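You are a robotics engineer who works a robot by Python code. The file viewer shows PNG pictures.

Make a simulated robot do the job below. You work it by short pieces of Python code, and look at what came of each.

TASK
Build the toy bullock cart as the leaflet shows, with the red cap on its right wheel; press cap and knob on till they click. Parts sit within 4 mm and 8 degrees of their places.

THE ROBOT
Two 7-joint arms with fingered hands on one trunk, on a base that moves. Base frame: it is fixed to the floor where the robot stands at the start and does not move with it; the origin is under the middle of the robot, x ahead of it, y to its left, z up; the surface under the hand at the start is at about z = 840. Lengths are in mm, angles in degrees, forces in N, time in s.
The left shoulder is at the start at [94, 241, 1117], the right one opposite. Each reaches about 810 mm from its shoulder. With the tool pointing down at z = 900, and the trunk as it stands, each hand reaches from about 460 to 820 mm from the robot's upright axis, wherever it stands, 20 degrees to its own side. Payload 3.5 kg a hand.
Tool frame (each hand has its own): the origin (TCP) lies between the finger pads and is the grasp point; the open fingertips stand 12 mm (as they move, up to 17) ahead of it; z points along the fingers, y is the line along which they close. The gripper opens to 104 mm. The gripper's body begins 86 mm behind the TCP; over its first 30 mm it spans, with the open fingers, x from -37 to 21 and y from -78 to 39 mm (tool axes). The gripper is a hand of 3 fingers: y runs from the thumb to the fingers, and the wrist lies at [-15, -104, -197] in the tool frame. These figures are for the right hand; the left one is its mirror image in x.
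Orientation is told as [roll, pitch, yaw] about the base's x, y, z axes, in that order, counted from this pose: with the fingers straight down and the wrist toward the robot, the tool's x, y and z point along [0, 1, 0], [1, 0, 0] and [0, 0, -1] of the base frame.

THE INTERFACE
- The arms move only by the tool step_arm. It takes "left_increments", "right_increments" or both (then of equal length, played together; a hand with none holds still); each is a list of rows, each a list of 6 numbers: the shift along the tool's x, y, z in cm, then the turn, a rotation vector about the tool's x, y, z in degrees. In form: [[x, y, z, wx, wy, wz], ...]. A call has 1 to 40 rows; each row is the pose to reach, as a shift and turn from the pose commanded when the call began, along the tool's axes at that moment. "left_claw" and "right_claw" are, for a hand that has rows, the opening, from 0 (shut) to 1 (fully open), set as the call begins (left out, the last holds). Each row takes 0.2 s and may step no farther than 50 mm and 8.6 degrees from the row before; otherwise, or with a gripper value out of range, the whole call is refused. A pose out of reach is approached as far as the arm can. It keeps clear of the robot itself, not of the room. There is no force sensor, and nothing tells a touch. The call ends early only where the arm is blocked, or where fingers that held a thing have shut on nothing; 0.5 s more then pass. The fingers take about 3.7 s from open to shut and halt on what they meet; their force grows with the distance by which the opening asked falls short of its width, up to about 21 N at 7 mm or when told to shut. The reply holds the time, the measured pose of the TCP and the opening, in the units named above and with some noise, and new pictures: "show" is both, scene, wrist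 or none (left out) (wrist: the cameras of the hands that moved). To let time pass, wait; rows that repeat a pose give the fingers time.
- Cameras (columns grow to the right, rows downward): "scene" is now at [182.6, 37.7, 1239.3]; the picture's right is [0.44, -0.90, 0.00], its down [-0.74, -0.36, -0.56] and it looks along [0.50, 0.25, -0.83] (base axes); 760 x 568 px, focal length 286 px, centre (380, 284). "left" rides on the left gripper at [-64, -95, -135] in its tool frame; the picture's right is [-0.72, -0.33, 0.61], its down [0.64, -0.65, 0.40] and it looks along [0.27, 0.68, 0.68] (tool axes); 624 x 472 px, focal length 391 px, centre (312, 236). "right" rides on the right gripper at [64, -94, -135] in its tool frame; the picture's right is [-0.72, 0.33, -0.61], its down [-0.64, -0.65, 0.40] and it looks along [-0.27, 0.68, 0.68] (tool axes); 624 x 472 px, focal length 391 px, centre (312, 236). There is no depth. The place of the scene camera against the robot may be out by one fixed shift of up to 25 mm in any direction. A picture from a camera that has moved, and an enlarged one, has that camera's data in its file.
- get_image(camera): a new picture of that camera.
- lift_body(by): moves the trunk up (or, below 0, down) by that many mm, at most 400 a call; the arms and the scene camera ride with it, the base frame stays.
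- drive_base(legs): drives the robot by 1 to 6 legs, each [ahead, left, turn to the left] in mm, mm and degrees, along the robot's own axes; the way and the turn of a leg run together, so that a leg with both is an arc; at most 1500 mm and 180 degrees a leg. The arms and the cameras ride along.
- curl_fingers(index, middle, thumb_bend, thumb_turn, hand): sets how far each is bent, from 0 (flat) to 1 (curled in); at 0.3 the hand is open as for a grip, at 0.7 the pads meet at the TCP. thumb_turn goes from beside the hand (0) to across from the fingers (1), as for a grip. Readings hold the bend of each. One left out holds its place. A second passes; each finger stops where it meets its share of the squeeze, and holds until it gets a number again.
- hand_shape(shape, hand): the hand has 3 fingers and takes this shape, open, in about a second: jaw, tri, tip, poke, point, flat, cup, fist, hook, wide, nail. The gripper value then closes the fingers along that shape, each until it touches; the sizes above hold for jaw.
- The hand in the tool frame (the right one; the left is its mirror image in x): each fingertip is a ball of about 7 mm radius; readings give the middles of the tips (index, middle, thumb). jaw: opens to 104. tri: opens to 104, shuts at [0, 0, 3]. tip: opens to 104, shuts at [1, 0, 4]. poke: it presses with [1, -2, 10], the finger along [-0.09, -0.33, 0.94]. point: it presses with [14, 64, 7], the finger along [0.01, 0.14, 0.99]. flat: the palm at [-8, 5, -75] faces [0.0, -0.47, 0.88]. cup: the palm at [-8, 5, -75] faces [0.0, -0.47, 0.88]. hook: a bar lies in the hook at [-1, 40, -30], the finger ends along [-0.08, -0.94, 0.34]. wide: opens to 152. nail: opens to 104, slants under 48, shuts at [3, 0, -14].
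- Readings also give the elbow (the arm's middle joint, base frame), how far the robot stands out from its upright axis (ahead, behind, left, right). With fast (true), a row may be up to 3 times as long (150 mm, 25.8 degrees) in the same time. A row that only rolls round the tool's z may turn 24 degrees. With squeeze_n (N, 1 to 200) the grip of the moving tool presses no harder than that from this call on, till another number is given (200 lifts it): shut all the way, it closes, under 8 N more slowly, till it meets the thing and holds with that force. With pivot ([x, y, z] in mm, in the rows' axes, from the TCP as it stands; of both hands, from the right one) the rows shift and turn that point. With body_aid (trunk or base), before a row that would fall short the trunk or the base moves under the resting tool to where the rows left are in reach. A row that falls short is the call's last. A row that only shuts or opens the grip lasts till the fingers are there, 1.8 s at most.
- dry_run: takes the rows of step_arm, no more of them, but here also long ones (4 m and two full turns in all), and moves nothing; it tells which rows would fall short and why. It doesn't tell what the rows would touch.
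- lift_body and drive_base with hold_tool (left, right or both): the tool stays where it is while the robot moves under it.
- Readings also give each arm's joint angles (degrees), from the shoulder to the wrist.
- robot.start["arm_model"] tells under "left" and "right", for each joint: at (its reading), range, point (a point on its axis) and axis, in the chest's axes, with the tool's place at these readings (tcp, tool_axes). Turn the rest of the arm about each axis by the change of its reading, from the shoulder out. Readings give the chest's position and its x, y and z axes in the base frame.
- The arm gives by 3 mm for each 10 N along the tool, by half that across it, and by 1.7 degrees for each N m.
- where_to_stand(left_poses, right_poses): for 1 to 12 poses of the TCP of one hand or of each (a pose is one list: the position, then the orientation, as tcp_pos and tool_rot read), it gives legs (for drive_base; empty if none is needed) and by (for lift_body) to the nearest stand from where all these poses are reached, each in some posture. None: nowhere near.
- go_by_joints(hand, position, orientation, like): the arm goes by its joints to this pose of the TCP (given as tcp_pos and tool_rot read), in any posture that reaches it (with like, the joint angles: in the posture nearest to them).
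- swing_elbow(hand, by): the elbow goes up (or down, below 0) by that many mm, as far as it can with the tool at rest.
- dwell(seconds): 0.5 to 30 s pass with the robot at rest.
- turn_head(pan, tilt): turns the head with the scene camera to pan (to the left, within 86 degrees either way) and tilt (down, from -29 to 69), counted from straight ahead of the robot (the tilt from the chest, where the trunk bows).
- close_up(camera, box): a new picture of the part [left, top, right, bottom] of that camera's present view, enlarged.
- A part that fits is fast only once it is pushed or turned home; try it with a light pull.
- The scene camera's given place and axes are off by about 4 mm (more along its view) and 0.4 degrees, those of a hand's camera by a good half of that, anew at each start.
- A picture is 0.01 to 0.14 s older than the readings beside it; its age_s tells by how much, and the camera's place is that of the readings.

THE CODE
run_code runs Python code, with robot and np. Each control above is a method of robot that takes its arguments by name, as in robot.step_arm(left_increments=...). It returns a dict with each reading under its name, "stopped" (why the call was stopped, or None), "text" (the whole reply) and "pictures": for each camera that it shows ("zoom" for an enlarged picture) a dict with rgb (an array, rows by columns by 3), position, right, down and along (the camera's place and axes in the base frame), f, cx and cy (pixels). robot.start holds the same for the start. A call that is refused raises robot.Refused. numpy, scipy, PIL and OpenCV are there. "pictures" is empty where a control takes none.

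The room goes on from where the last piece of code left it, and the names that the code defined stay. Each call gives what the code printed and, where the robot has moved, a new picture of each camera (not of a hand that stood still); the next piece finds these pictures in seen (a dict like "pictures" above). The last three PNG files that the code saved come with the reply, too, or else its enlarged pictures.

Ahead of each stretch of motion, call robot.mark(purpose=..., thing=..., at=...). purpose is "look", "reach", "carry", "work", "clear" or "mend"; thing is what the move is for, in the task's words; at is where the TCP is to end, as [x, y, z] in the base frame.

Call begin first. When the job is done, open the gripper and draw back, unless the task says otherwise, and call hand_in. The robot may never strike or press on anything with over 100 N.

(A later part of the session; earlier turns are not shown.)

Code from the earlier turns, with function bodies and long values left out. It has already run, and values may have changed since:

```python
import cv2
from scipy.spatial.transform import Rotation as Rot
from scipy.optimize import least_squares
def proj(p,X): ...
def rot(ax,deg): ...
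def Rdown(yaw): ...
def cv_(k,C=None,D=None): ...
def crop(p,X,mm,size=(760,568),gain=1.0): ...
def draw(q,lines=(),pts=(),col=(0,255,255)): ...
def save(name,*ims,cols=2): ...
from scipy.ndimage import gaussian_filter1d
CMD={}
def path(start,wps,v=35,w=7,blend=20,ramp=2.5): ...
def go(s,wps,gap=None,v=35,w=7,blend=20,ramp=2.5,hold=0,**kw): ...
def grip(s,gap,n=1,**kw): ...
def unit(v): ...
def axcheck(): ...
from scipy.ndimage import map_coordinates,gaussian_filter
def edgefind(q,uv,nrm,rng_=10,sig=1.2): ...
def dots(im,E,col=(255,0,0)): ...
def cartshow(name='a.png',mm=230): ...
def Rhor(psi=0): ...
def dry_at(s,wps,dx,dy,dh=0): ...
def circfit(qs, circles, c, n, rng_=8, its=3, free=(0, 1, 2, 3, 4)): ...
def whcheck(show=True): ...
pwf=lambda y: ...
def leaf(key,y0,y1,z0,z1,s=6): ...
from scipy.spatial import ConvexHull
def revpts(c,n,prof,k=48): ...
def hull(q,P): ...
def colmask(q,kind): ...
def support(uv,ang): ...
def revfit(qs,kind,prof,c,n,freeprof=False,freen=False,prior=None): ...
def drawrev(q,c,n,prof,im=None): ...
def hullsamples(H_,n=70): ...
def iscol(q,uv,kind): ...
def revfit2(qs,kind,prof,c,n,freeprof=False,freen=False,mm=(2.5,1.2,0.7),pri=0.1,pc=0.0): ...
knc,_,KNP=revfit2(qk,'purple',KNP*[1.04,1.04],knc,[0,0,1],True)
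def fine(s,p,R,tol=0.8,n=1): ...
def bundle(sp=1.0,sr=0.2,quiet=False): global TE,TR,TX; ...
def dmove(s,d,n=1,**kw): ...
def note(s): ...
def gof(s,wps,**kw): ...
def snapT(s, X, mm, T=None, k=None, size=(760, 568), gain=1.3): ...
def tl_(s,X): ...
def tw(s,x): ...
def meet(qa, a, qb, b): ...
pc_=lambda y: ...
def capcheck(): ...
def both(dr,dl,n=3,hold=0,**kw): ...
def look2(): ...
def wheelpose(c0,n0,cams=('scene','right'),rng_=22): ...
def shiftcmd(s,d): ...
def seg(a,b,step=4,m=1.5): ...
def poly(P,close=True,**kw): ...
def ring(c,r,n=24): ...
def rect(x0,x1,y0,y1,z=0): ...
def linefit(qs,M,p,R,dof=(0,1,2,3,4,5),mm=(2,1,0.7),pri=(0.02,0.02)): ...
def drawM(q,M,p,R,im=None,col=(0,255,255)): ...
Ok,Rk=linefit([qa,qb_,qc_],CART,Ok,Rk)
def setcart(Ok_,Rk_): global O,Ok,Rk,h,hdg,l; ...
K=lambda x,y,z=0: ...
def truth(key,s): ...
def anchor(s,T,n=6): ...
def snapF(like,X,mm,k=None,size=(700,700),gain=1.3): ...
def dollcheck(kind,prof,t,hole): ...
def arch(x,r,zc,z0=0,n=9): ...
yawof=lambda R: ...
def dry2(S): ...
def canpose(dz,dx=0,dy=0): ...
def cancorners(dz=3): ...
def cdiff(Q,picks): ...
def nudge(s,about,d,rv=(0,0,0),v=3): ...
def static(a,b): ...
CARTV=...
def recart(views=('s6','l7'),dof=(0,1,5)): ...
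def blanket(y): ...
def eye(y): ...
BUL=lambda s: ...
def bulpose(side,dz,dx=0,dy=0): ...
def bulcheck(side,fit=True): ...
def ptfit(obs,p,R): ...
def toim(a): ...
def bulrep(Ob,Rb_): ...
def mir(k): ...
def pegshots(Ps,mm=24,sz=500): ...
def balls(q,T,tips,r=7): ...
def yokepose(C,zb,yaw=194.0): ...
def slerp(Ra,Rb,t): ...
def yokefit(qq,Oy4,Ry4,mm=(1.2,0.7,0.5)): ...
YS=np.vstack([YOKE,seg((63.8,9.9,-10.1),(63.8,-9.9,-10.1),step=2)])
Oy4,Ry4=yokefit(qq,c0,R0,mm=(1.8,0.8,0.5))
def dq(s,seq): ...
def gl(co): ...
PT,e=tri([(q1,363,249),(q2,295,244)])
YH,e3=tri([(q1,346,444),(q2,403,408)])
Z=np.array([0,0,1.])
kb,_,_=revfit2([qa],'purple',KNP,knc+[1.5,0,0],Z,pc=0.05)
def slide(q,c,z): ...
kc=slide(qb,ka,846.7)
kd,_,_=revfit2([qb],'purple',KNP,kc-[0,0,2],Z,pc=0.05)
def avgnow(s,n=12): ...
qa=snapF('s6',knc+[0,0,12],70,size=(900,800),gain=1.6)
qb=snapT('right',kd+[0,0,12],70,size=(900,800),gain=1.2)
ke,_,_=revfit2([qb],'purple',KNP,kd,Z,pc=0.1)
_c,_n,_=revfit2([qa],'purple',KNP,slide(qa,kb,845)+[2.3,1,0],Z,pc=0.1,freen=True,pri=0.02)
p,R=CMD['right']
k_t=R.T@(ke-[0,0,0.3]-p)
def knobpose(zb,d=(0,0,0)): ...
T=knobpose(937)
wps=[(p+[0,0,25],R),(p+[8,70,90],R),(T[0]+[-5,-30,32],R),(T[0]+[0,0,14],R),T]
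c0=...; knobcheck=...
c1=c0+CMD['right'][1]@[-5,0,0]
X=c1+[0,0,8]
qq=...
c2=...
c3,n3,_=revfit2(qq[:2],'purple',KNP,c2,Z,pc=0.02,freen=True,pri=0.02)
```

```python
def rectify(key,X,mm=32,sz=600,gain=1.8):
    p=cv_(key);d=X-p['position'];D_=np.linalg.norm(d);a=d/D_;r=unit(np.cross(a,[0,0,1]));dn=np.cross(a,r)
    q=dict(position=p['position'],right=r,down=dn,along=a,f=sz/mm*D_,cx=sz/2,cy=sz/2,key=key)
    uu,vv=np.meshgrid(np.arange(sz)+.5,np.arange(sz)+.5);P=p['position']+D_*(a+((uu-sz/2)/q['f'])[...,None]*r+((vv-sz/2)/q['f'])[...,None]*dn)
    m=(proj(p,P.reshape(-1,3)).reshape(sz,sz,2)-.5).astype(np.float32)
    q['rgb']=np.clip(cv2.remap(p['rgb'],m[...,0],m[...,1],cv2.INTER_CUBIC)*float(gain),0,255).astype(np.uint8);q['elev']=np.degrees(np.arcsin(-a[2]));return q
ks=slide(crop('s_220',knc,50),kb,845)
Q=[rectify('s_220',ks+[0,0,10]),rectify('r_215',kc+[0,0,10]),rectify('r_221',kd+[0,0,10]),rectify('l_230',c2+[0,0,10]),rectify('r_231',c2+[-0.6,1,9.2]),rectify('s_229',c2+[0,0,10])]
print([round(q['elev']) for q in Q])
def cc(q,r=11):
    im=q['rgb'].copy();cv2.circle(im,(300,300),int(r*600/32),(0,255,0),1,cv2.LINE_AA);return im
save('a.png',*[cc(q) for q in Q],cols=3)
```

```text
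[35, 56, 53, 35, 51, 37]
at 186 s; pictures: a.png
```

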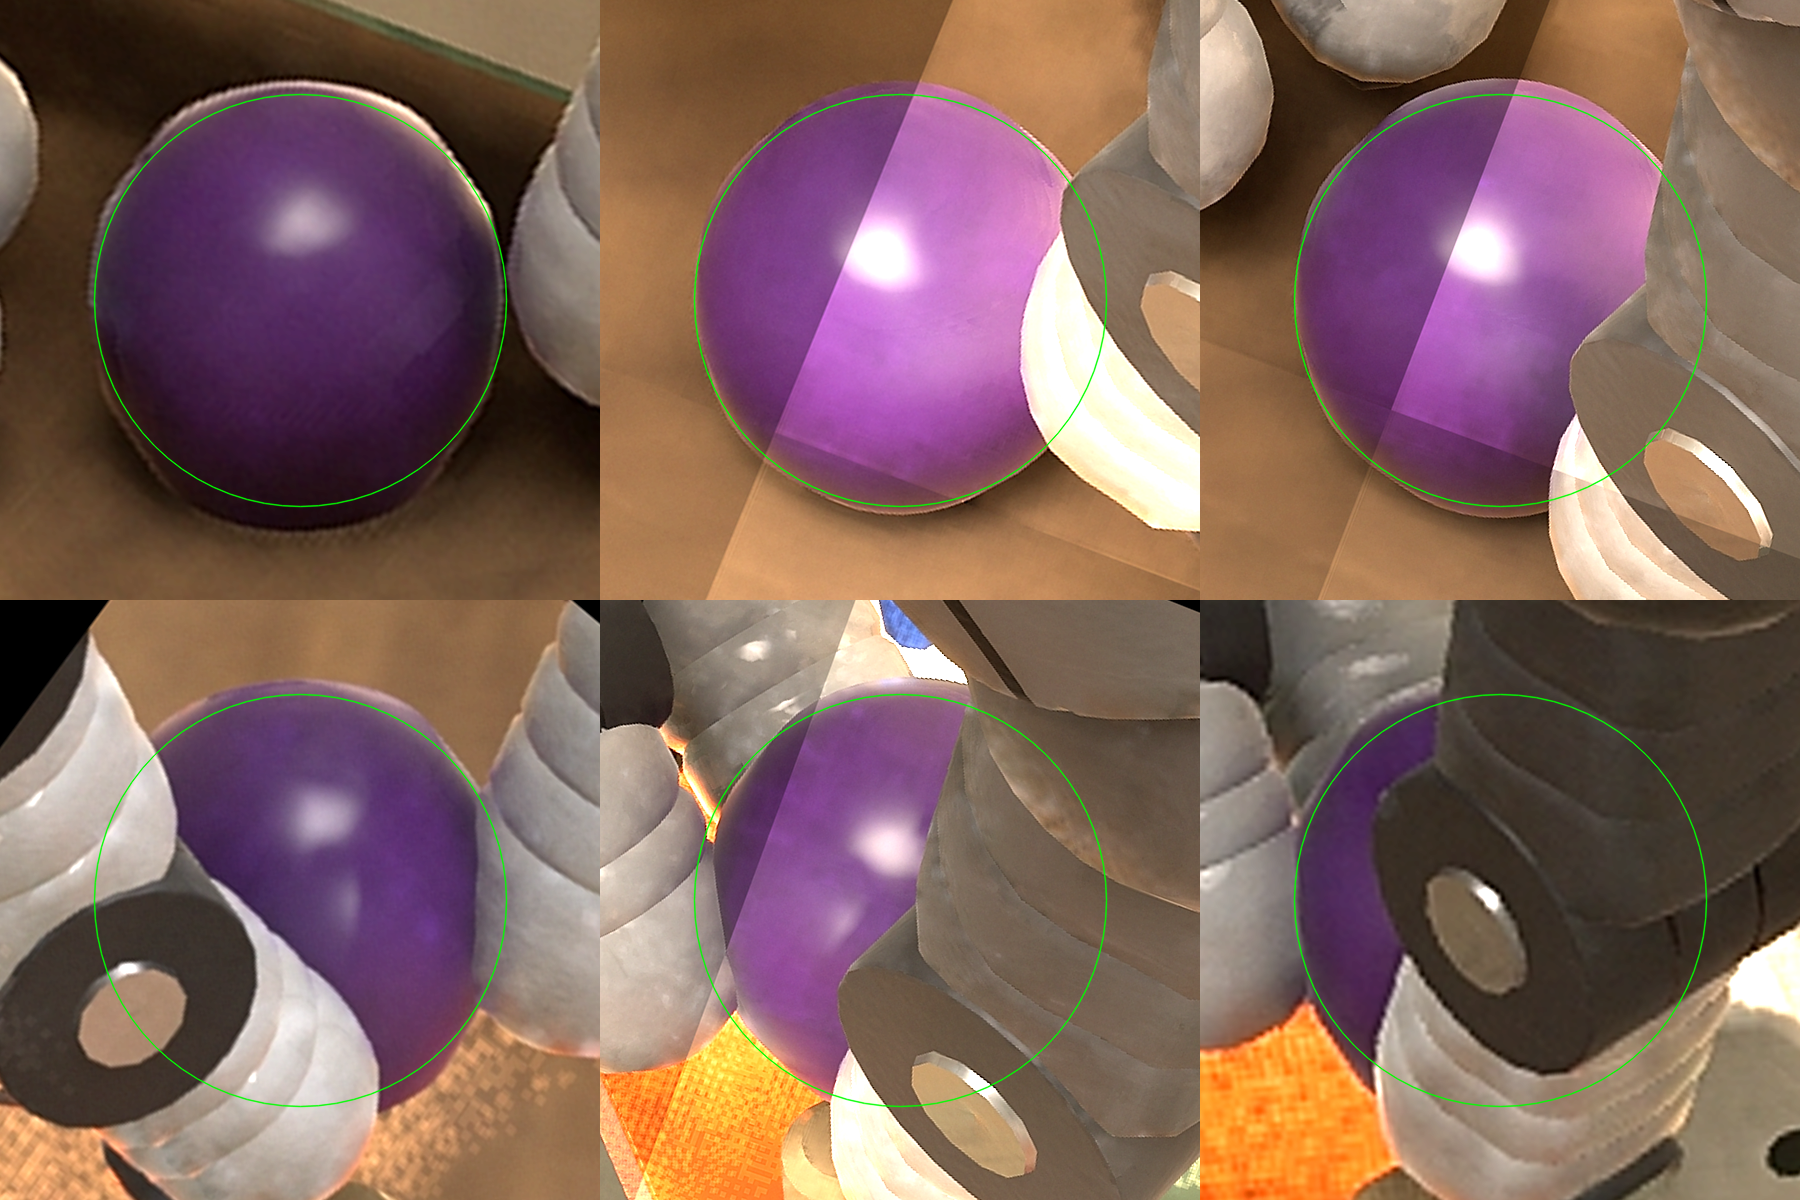

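```python
def radial(q,rngs,r0=11.4,w=1.3):
    th=np.radians(np.concatenate([np.arange(a,b+.1,2.) for a,b in rngs]));N=np.c_[np.sin(th),-np.cos(th)];k=600/32
    im=q['rgb'].astype(float);ch=(im[...,2]-im[...,1])/(im.sum(2)+30);ch=gaussian_filter(ch,2)
    s=np.arange(r0-w,r0+w,0.02);P=300+N[:,None]*s[None,:,None]*k-.5
    I=map_coordinates(ch,[P[...,1],P[...,0]],order=1);g=-gaussian_filter1d(I,5,axis=1,order=1);i=g.argmax(1)
    e,_=edgefind(q,300+N*(s[i][:,None]+0.12)*k,N,0.3*k,1.5);return e
Q=[rectify('s_220',ks+[0,0,10],gain=1.3),rectify('r_215',kc+[0,0,10],gain=1),rectify('r_221',kd+[0,0,10],gain=1),rectify('l_230',c2+[0,0,10],gain=1.2),rectify('r_231',c2+[-0.6,1,9.2],gain=1.1),rectify('s_229',c2+[0,0,10],gain=1.3)]
RN=[[(-180,178)],[(-210,50)],[(-195,45)],[(-38,54),(127,156)],[(-20,16),(-72,-60),(-158,-128)],[(-62,-18),(-146,-122)]]
E=[radial(q,r) for q,r in zip(Q,RN)]
def sres(q,e,c,n,pr):
    eq=ConvexHull(proj(q,revpts(c,n,pr))).equations;return (e@eq[:,:2].T+eq[:,2]).max(1)*32/600
zz=np.array([0,2,4,6.5,9,11.5,14,16.5,19.]);rr=np.interp(zz,KNP[:,0],KNP[:,1]);C0=[ks,kc,kd]
def un_(x): return np.c_[zz*(1+x[9]/20),rr+x[:9]]
def f_(x): return np.r_[np.concatenate([sres(Q[i],E[i],C0[i]+x[10+3*i:13+3*i],Z,un_(x)) for i in range(3)]),x[:10]*0.1,x[10:]*0.2]
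s_=least_squares(f_,np.zeros(19),loss='cauchy',f_scale=0.1);KN2=un_(s_.x);print(KN2,np.median(abs(s_.fun)))
def g_(x,t=None):
    tt_=x[6:8] if t is None else t;n=unit(np.r_[np.tan(np.radians(tt_)),1]);c=c2+[0,0,10]+x[:3]-10*n
    return np.r_[sres(Q[3],E[3],c,n,KN2),sres(Q[4],E[4],c+x[3:6]+[-0.6,1,-.8],n,KN2),0.7*sres(Q[5],E[5],c,n,KN2),x[3:6]*0.1]
s_=least_squares(g_,np.zeros(8),loss='cauchy',f_scale=0.1);print(s_.x,s_.cost)
for ty in (-20,-14,-8,-3,3,8,14): print(ty,[round(least_squares(lambda x:g_(x,np.array([tx,ty])),np.zeros(6),loss='cauchy',f_scale=0.1).cost,2) for tx in (-4,0,4,8,12,16)])
x=s_.x;nk=unit(np.r_[np.tan(np.radians(x[6:8])),1]);ck=c2+[0,0,10]+x[:3]-10*nk
ims=[]
for i,q in enumerate(Q):
    im=drawrev(q,*([C0[i],Z] if i<3 else [ck+(x[3:6]+[-0.6,1,-.8])*(i==4),nk]),KN2)
    for e in E[i]: cv2.circle(im,(int(e[0]),int(e[1])),2,(255,255,0),-1)
    ims.append(im)
save('a.png',*ims,cols=3)
```

```text
[[ 0.    8.25]
 [ 1.88  9.22]
 [ 3.76  9.52]
 [ 6.12 10.67]
 [ 8.47 11.04]
 [10.82 10.91]
 [13.17 10.71]
 [15.52  9.49]
 [17.88  8.14]] 0.030835958175421185
[ 0.18 -0.11  0.76  0.62 -0.84 -0.98  1.05  0.17] 0.5746407252997032
-20 [np.float64(1.22), np.float64(1.31), np.float64(1.45), np.float64(1.41), np.float64(1.53), np.float64(1.65)]
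-14 [np.float64(0.98), np.float64(1.09), np.float64(1.14), np.float64(1.14), np.float64(1.21), np.float64(1.43)]
-8 [np.float64(0.79), np.float64(0.79), np.float64(0.77), np.float64(0.83), np.float64(0.95), np.float64(1.14)]
-3 [np.float64(0.72), np.float64(0.62), np.float64(0.6), np.float64(0.67), np.float64(0.78), np.float64(0.88)]
3 [np.float64(0.69), np.float64(0.59), np.float64(0.71), np.float64(0.81), np.float64(0.86), np.float64(0.93)]
8 [np.float64(0.79), np.float64(0.7), np.float64(0.77), np.float64(0.88), np.float64(0.99), np.float64(1.06)]
14 [np.float64(0.94), np.float64(0.88), np.float64(0.88), np.float64(0.93), np.float64(1.03), np.float64(1.03)]
at 186 s; pictures: a.png
```

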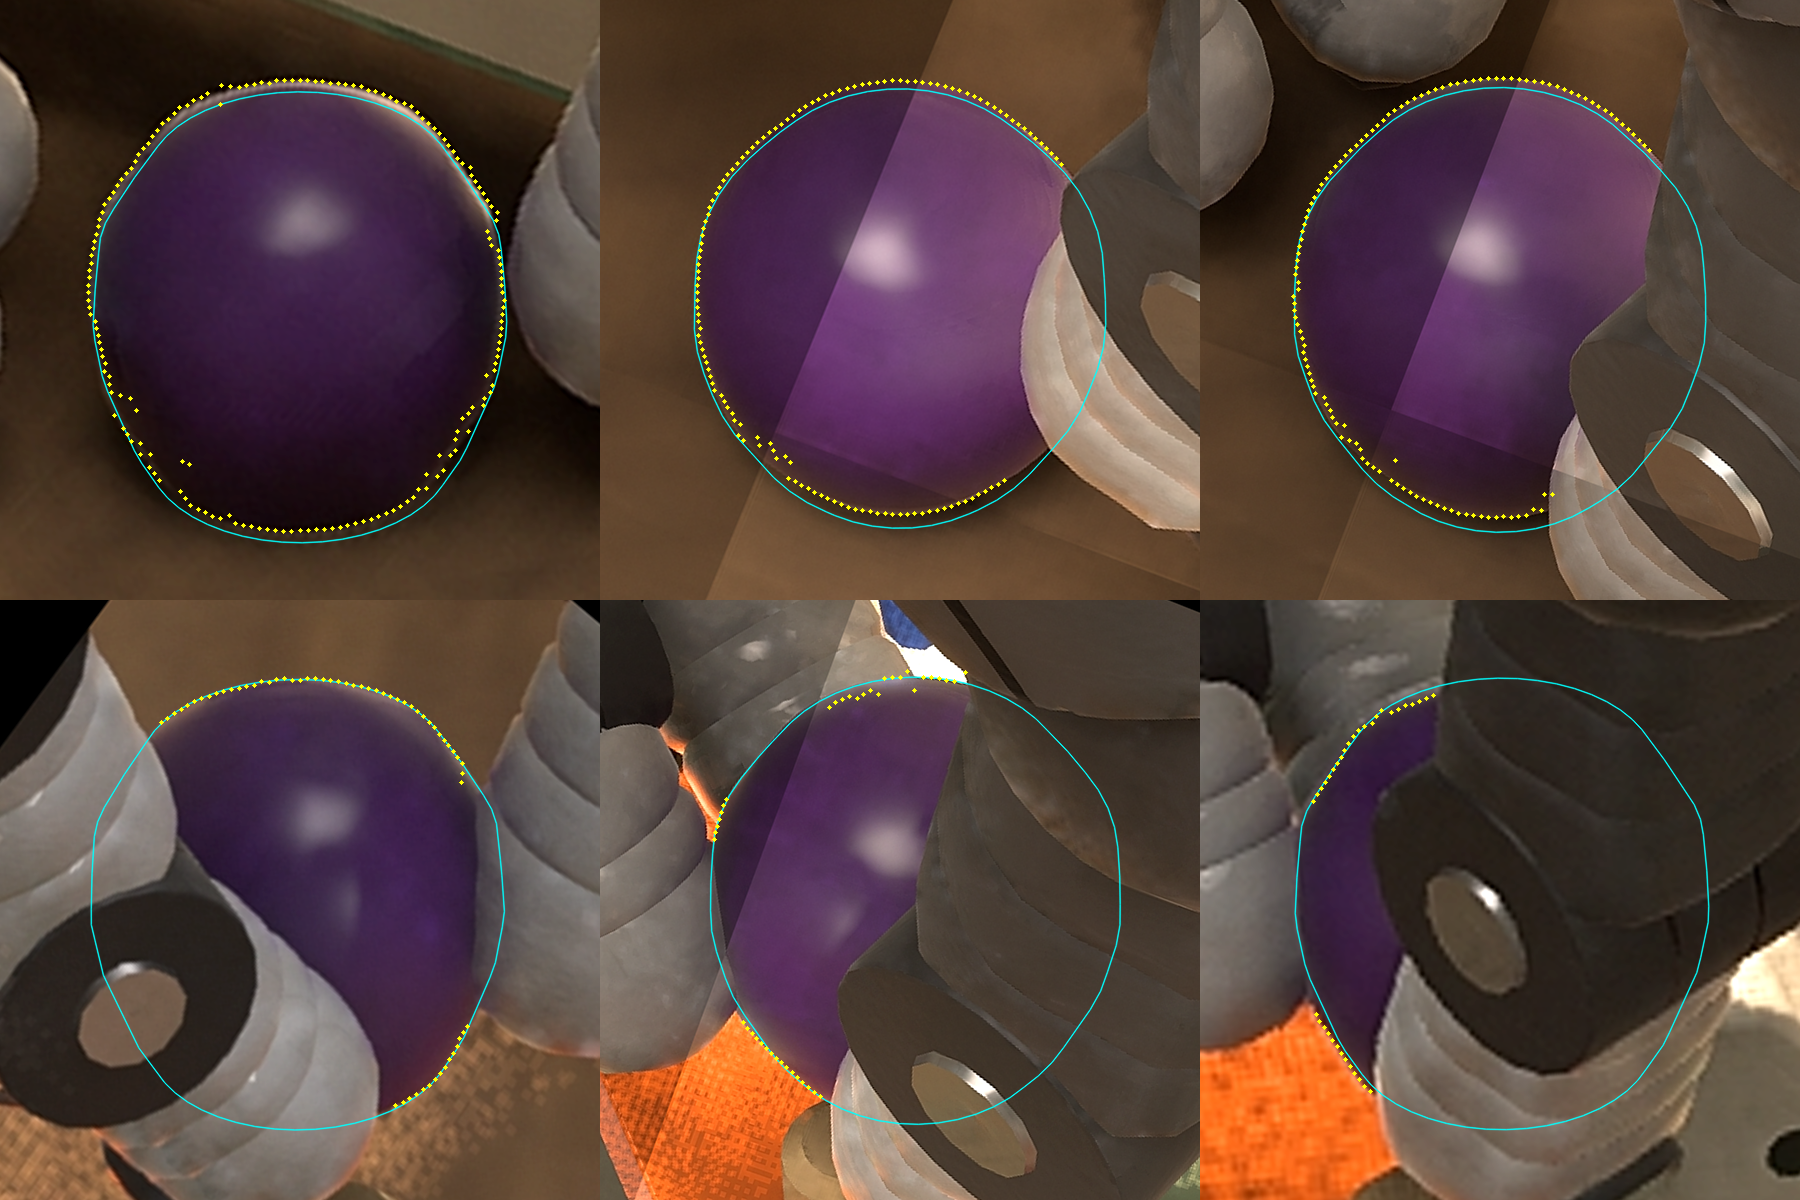

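```python
nk=unit(np.r_[np.tan(np.radians([2.5,-1.5])),1]);ck=c2+[0,0,10]+x[:3]-10*nk;print(ck)
p,R=CMD['right'];k_t=R.T@(ck-p);k_n=R.T@nk
Rkn=Rot.from_rotvec(np.cross(nk,Z)).as_matrix()@R
def knobpose(zb,d=(0,0,0)): return np.r_[PT[:2],zb]+np.array(d)-Rkn@k_t,Rkn
go('right',[knobpose(935),knobpose(927.5)],v=3.2,w=2,blend=2,ramp=1)
qq,c0=knobcheck()
save('a.png',*[drawrev(q,c0,Z,KN2,draw(q,[],[PT,YH])) for q in qq],cols=3)
```

```text
[462.56 281.38 940.63]
right [454.73 290.63 937.27] [-2.53  0.44 29.98] read [453.9, 291.0, 937.0] err [ 0.64 -1.36 -0.16] [ 0.13 -0.09  0.02] gap 10.3 
    q [97.7, 26.9, -81.3, 107.1, 56.7, -79.3, 56.9] elbow [326.2, -37.9, 1100.0] tips [[5.8, 9.1, 5.1], [-11.1, 14.8, 5.0], [-1.1, -13.1, 3.5]]
at 188 s; pictures: scene, right, a.png
```

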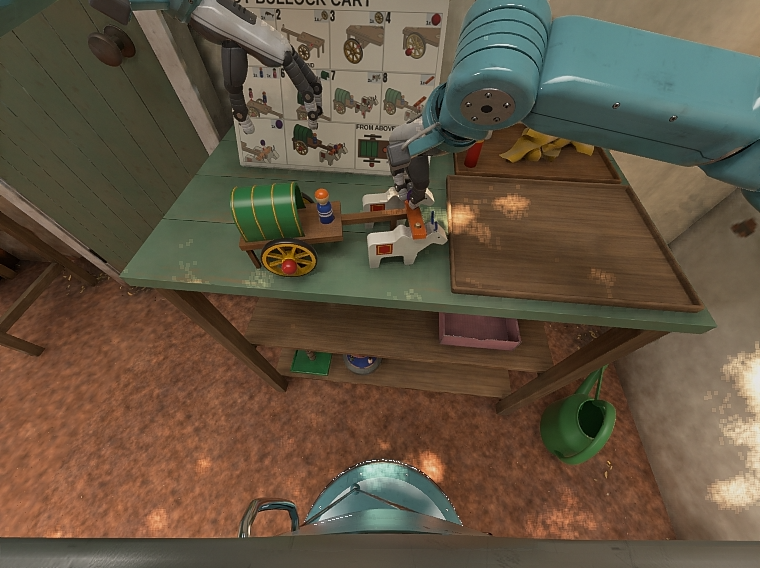

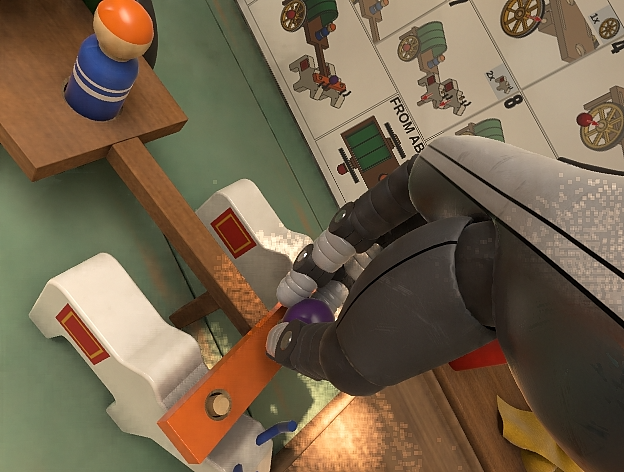

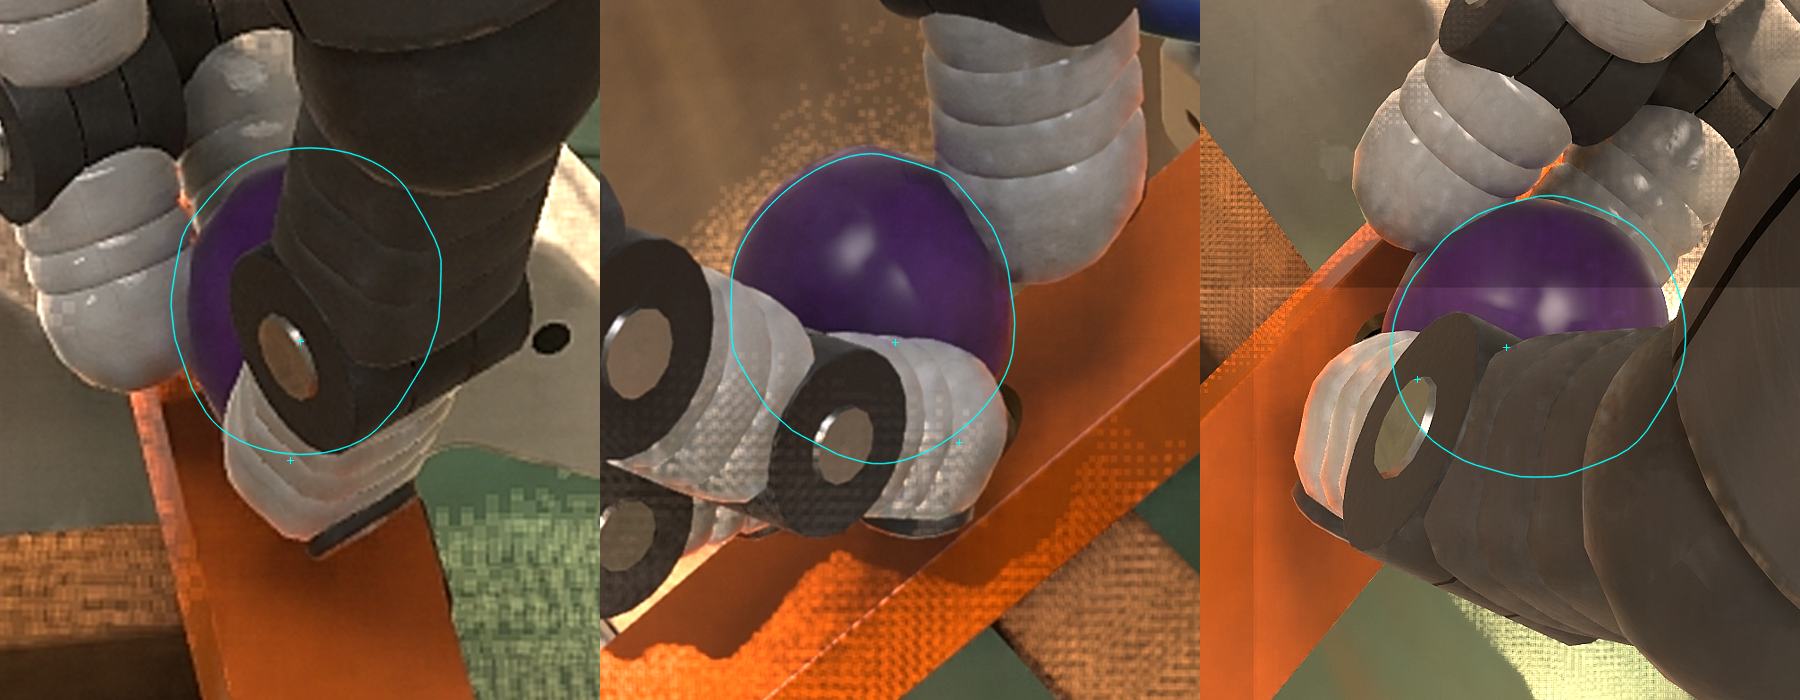

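```python
def knobfit(c0,RN_=None,free=False,show=True):
    X=c0+[0,0,10];qs_=[snapF('s6',X,44),snapF('l7',X,48)]
    Q=[rectify(q['key'],X,gain=1.4) for q in qs_]
    if RN_ is None:
        c,n,_=revfit2(Q,'purple',KN2,c0,Z,pc=0.02,freen=free,pri=0.03)
    print('knob base rel peg top',(c-PT).round(2),'over yoke',(c[2]-YH[2]).round(2),'tilt',np.degrees(n[:2]),'tool',tl_('right',c+10*n))
    ims=[]
    for q in Q:
        im=drawrev(q,c,n,KN2)
        for e in q['E']: cv2.circle(im,(int(e[0]),int(e[1])),2,(255,255,0),-1)
        ims.append(im)
    if show: save('a.png',*ims)
    return c,n
ck,_=knobfit(c0+[0,-1.2,0])
def rig(dof=(0,1,5)):
    qq=[snapF('s6',K(85,0,-15),330,size=(1500,800),gain=1.1),snapF('l7',K(130,0),200,size=(1000,900),gain=1.1)]
    o,r=linefit(qq,CARTV,Ok,Rk,dof=dof);print('cart shift',Rk.T@(o-Ok),'rot',Rot.from_matrix(Rk.T@r).as_rotvec(degrees=True),'peg shift',Rk.T@(o+r@[192.3,0,22]-K(192.3,0,22)))
    save('b.png',drawM(qq[0],YS,Oy4,Ry4,drawM(qq[0],CARTV,Ok,Rk)));return qq
qq=rig()
```

```text
rev res 0.121 [21, 36]
knob base rel peg top [ 0.02 -1.33 -5.18] over yoke 7.68 tilt [0. 0.] tool [-9.52  1.13  0.62]
line res 0.274 [196, 152] [-0.07 -0.73 -0.07]
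cart shift [ 0.69 -0.25 -0.  ] rot [-0.   -0.   -0.07] peg shift [ 0.69 -0.48 -0.  ]
at 188 s; pictures: a.png, b.png
```

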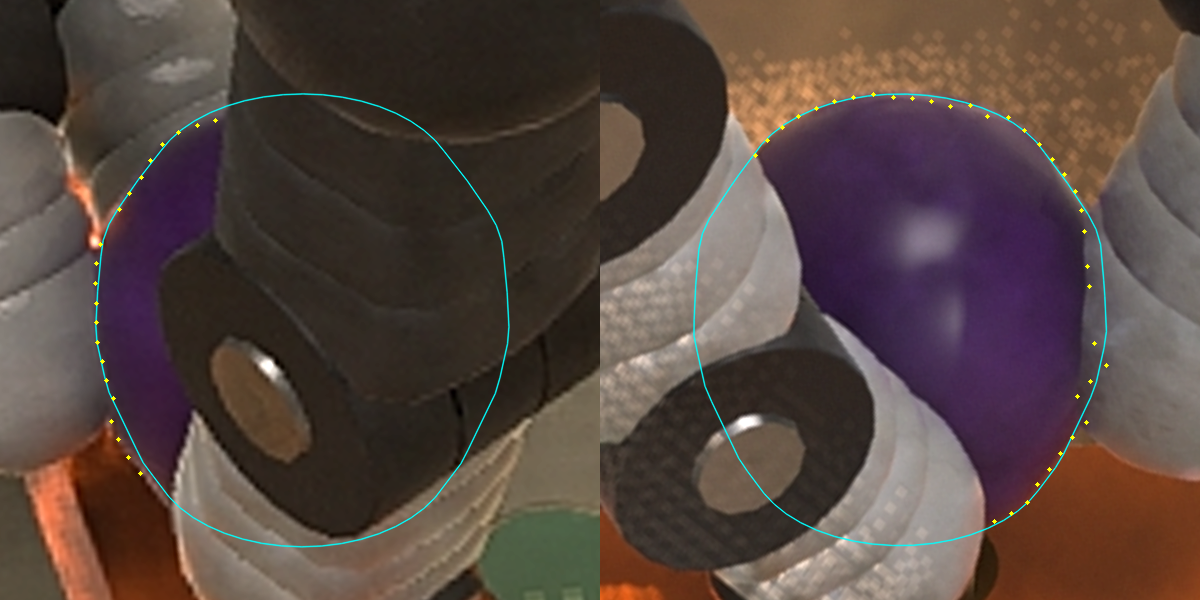

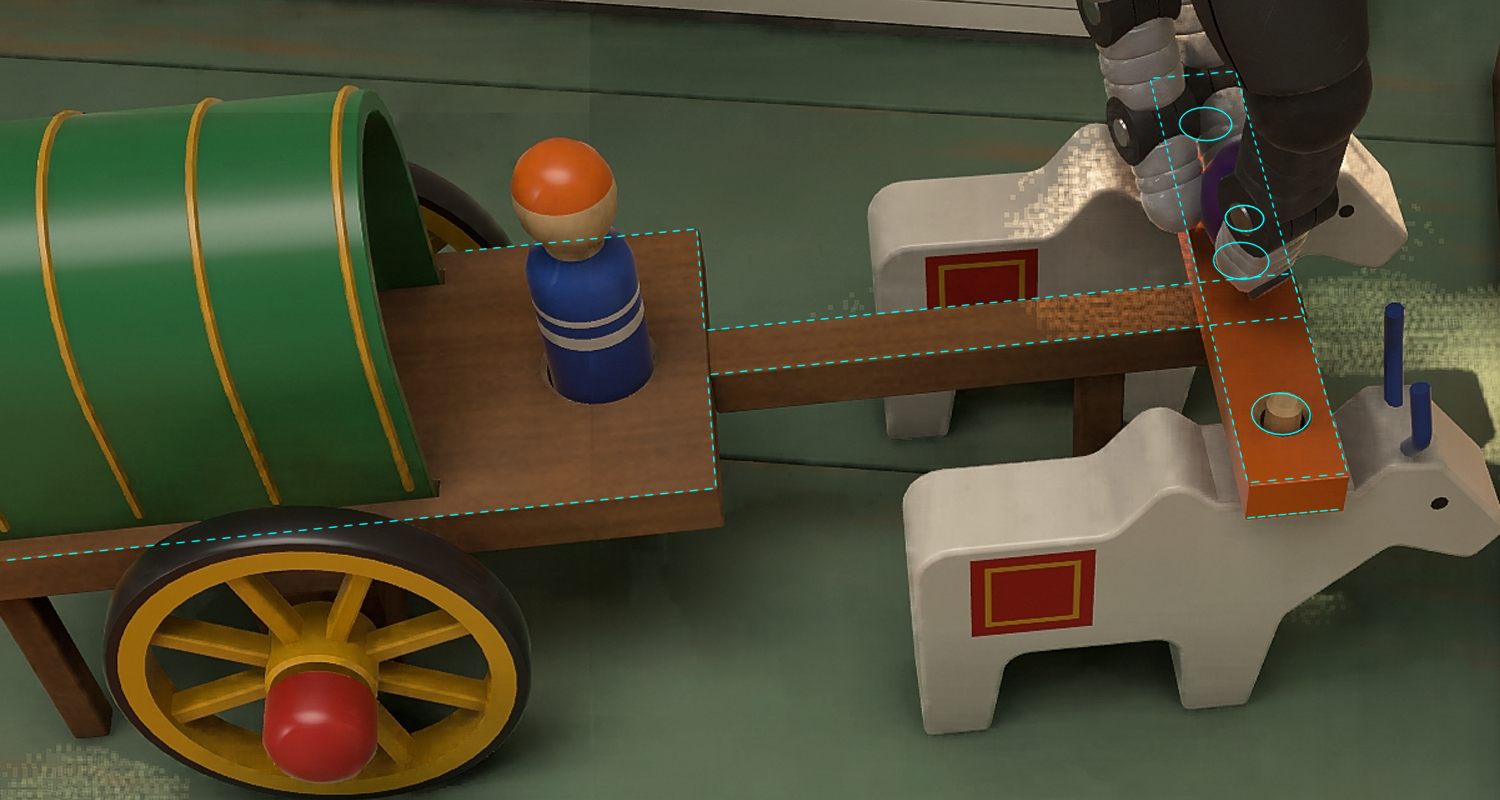

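```python
dmove('right',[0,0.7,-3],2)
ck,_=knobfit(ck+[0,0.7,-3],show=False)
Rg=Rdown(30)@rot([1,0,0],2);Pg=ck+[0,0,15.5]-Rg@[-1.8,1.0,0]*[1,1,0]
robot.mark(purpose='mend',thing='knob',at=[float(a) for a in Pg])
grip('right',25)
ck,_=knobfit(ck-[0,0,0.5]);qq=rig()
```

```text
right [453.61 292.49 934.7 ] [-2.49  0.33 29.95] read [455.1, 293.0, 934.1] err [-0.49 -0.2   0.27] [ 0.22 -0.17 -0.01] gap 10.3 
    q [97.4, 26.7, -81.5, 107.0, 56.2, -79.1, 57.1] elbow [326.5, -38.2, 1098.1] tips [[5.8, 9.1, 5.1], [-11.1, 14.8, 5.0], [-1.1, -13.1, 3.5]]
rev res 0.117 [22, 36]
knob base rel peg top [ 0.09 -0.65 -8.05] over yoke 4.8 tilt [0. 0.] tool [-9.58  1.19  0.5 ]
right [455.24 291.94 933.74] [-2.53  0.4  30.06] read [454.7, 292.9, 934.2] err [ 1.15 -0.75 -0.69] [ 0.15 -0.13  0.1 ] gap 25.7 
    q [97.3, 26.7, -81.6, 107.0, 56.1, -79.1, 57.1] elbow [326.5, -38.2, 1098.1] tips [[6.0, 19.7, 4.1], [-11.7, 19.9, 4.4], [0.0, -19.5, 3.1]]
rev res 0.157 [29, 64]
knob base rel peg top [ -0.34  -0.51 -11.11] over yoke 1.75 tilt [0. 0.] tool [-9.11  0.92  3.54]
line res 0.238 [192, 153] [ 0.13 -0.36 -0.17]
cart shift [ 0.38  0.03 -0.  ] rot [-0.   -0.   -0.17] peg shift [ 0.38 -0.55  0.  ]
at 190 s; pictures: scene, right, a.png, b.png
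```

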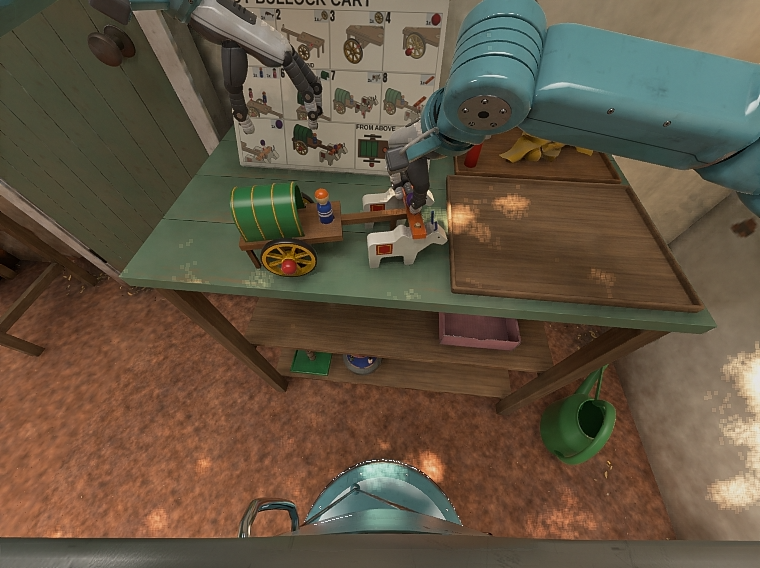

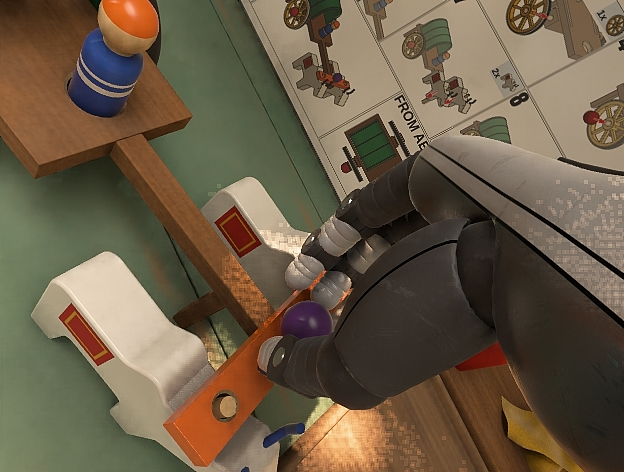

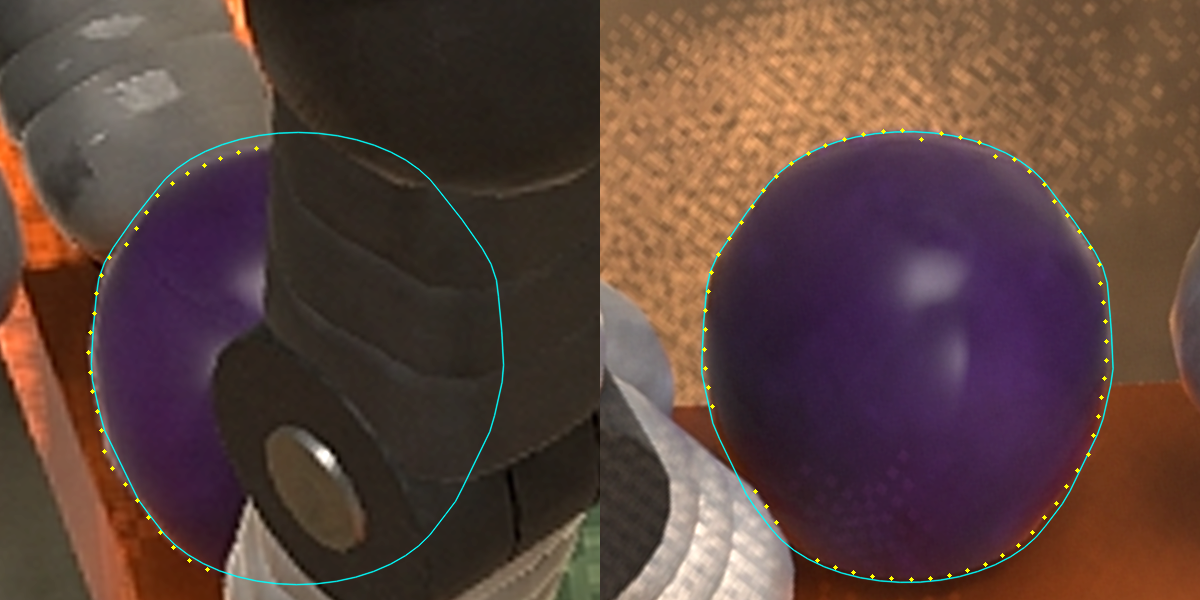

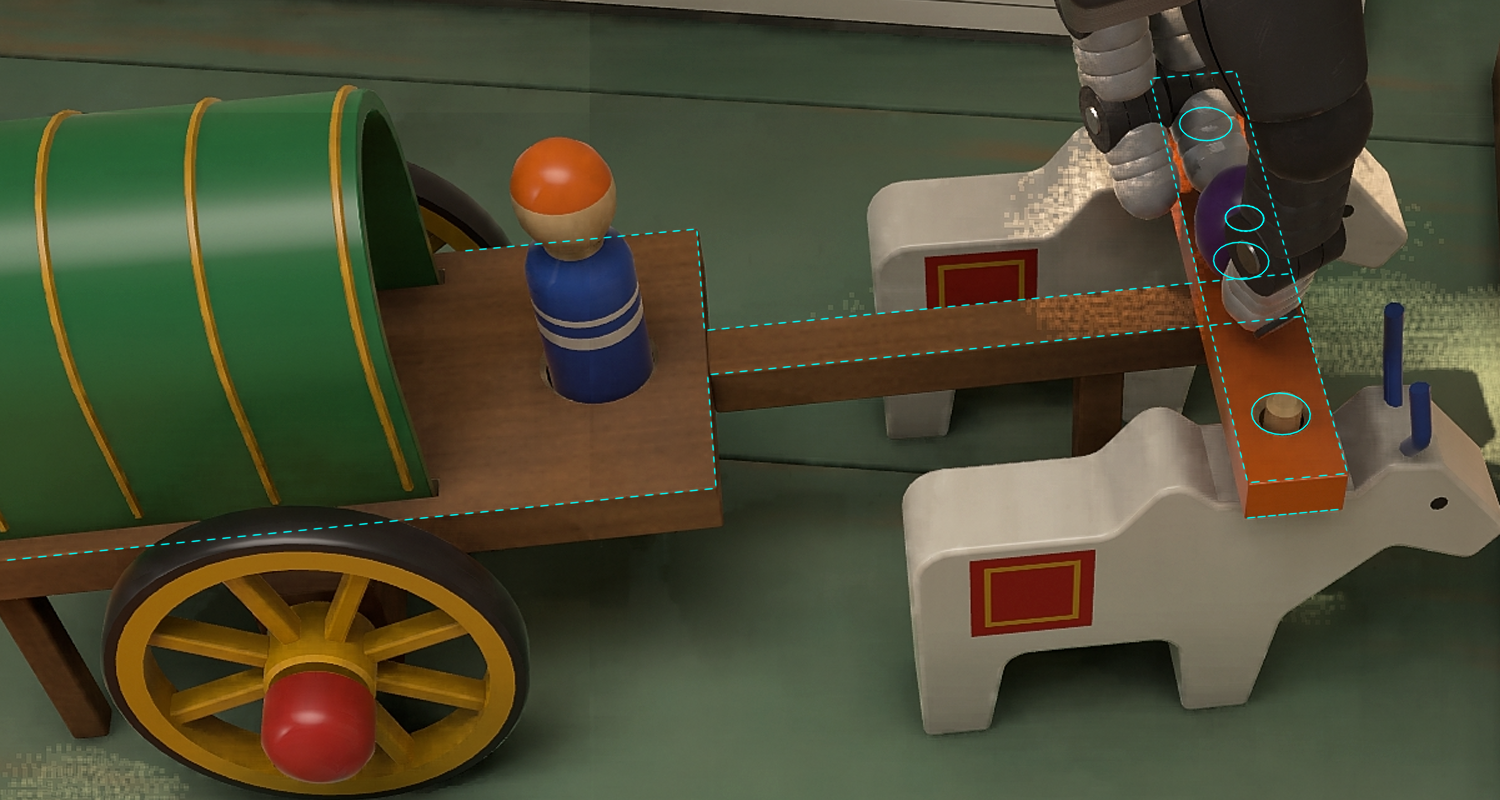

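```python
KFREE=ck.copy();QFREE=rectify(snapF('l7',ck+[0,0,10],70)['key'],ck+[0,0,8],mm=44,sz=800,gain=1.5)
Rg=Rdown(30)@rot([1,0,0],1.5);Pg=ck+[0,0,12.5]-Rg@[-1.8,1.0,3]
go('right',[(Pg,Rg)],v=5,w=2,ramp=1)
ck,_=knobfit(ck,show=False)
qb=snapT('right',ck+[0,0,10],55,size=(800,800),gain=1.3);kh,_,_=revfit2([qb],'purple',KN2,ck,Z,pc=0.1);print('hand cam',tl_('right',kh+[0,0,10]))
save('a.png',drawrev(qb,kh,Z,KN2),snapF('l7',ck+[0,0,10],60,size=(800,800)))
```

```text
right [458.66 285.77 936.89] [ 0.17  1.32 30.05] read [459.6, 285.3, 936.8] err [ 0.87 -0.43  0.07] [ 0.24 -0.07  0.05] gap 25.8 
    q [96.8, 28.6, -79.9, 105.9, 59.0, -77.3, 55.0] elbow [321.4, -48.8, 1095.6] tips [[6.0, 19.7, 4.1], [-11.7, 19.9, 4.4], [0.2, -21.2, 2.9]]
rev res 0.151 [41, 64]
knob base rel peg top [ -0.39  -0.48 -11.14] over yoke 1.72 tilt [0. 0.] tool [-1.75  1.04  5.53]
rev res 0.043 [49]
hand cam [-1.93  2.94  9.19]
at 191 s; pictures: scene, right, a.png
```

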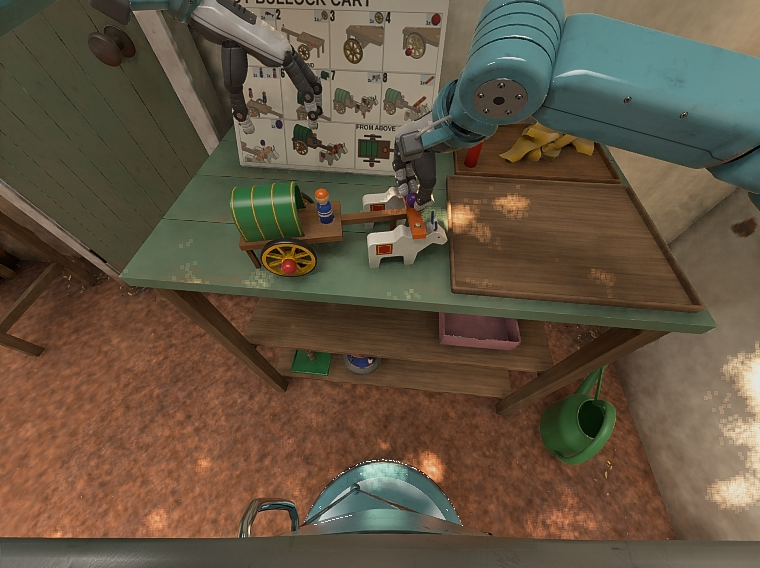

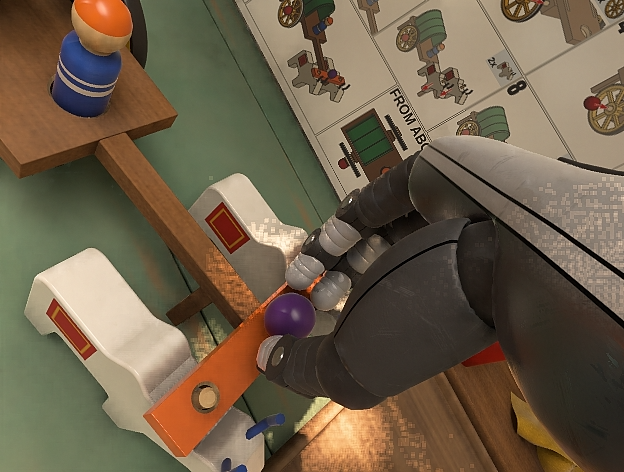

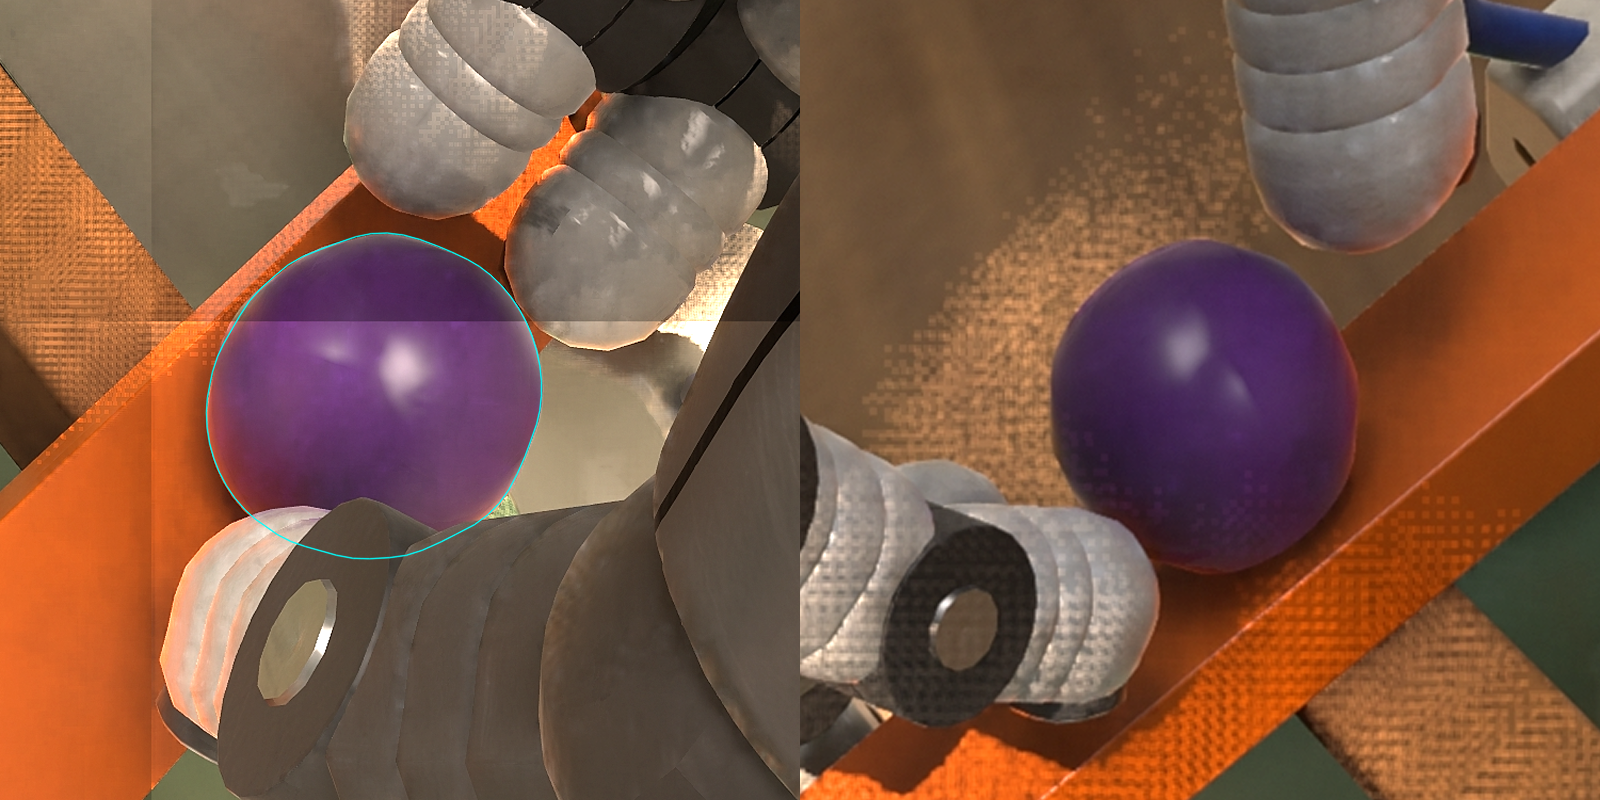

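```python
robot.mark(purpose='work',thing='knob',at=[float(a) for a in CMD['right'][0]-[0,0,2]])
grip('right',0,squeeze_n=16)
ck,_=knobfit(ck,show=False)
dmove('right',[0,0,-5.5],4)
ck,_=knobfit(ck-[0,0,0.5]);qq=rig(dof=(0,1,2,3,5))
```

```text
right [458.48 285.82 936.81] [ 0.15  1.32 30.05] read [459.4, 285.3, 936.7] err [ 0.68 -0.39 -0.02] [ 0.22 -0.08  0.04] gap 14.8 
    q [96.8, 28.6, -79.9, 106.0, 59.0, -77.3, 55.0] elbow [321.4, -48.8, 1095.6] tips [[6.2, 15.3, 3.9], [-10.6, 12.9, 4.4], [-0.5, -14.1, 2.3]]
rev res 0.168 [36, 53]
knob base rel peg top [  0.93   0.05 -11.2 ] over yoke 1.66 tilt [0. 0.] tool [-1.95  2.44  5.55]
right [457.88 286.   935.15] [ 0.2   1.32 29.87] read [458.0, 287.3, 934.1] err [ 0.08 -0.21  3.82] [ 0.26 -0.05 -0.13] gap 15.3 
    q [96.4, 28.6, -80.1, 106.0, 58.5, -77.1, 55.1] elbow [322.1, -46.6, 1095.9] tips [[6.4, 13.7, 3.1], [-10.5, 13.4, 3.2], [-0.8, -13.1, 1.9]]
rev res 0.168 [38, 53]
knob base rel peg top [  1.23   0.09 -12.73] over yoke 0.13 tilt [0. 0.] tool [-2.07  2.62  1.58]
line res 0.164 [194, 154] [-0.86 -0.11  1.14  0.19  0.3 ]
cart shift [-0.1  -0.85  1.14] rot [0.05 0.19 0.3 ] peg shift [-0.03  0.12  0.52]
at 193 s; pictures: scene, right, a.png, b.png
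```

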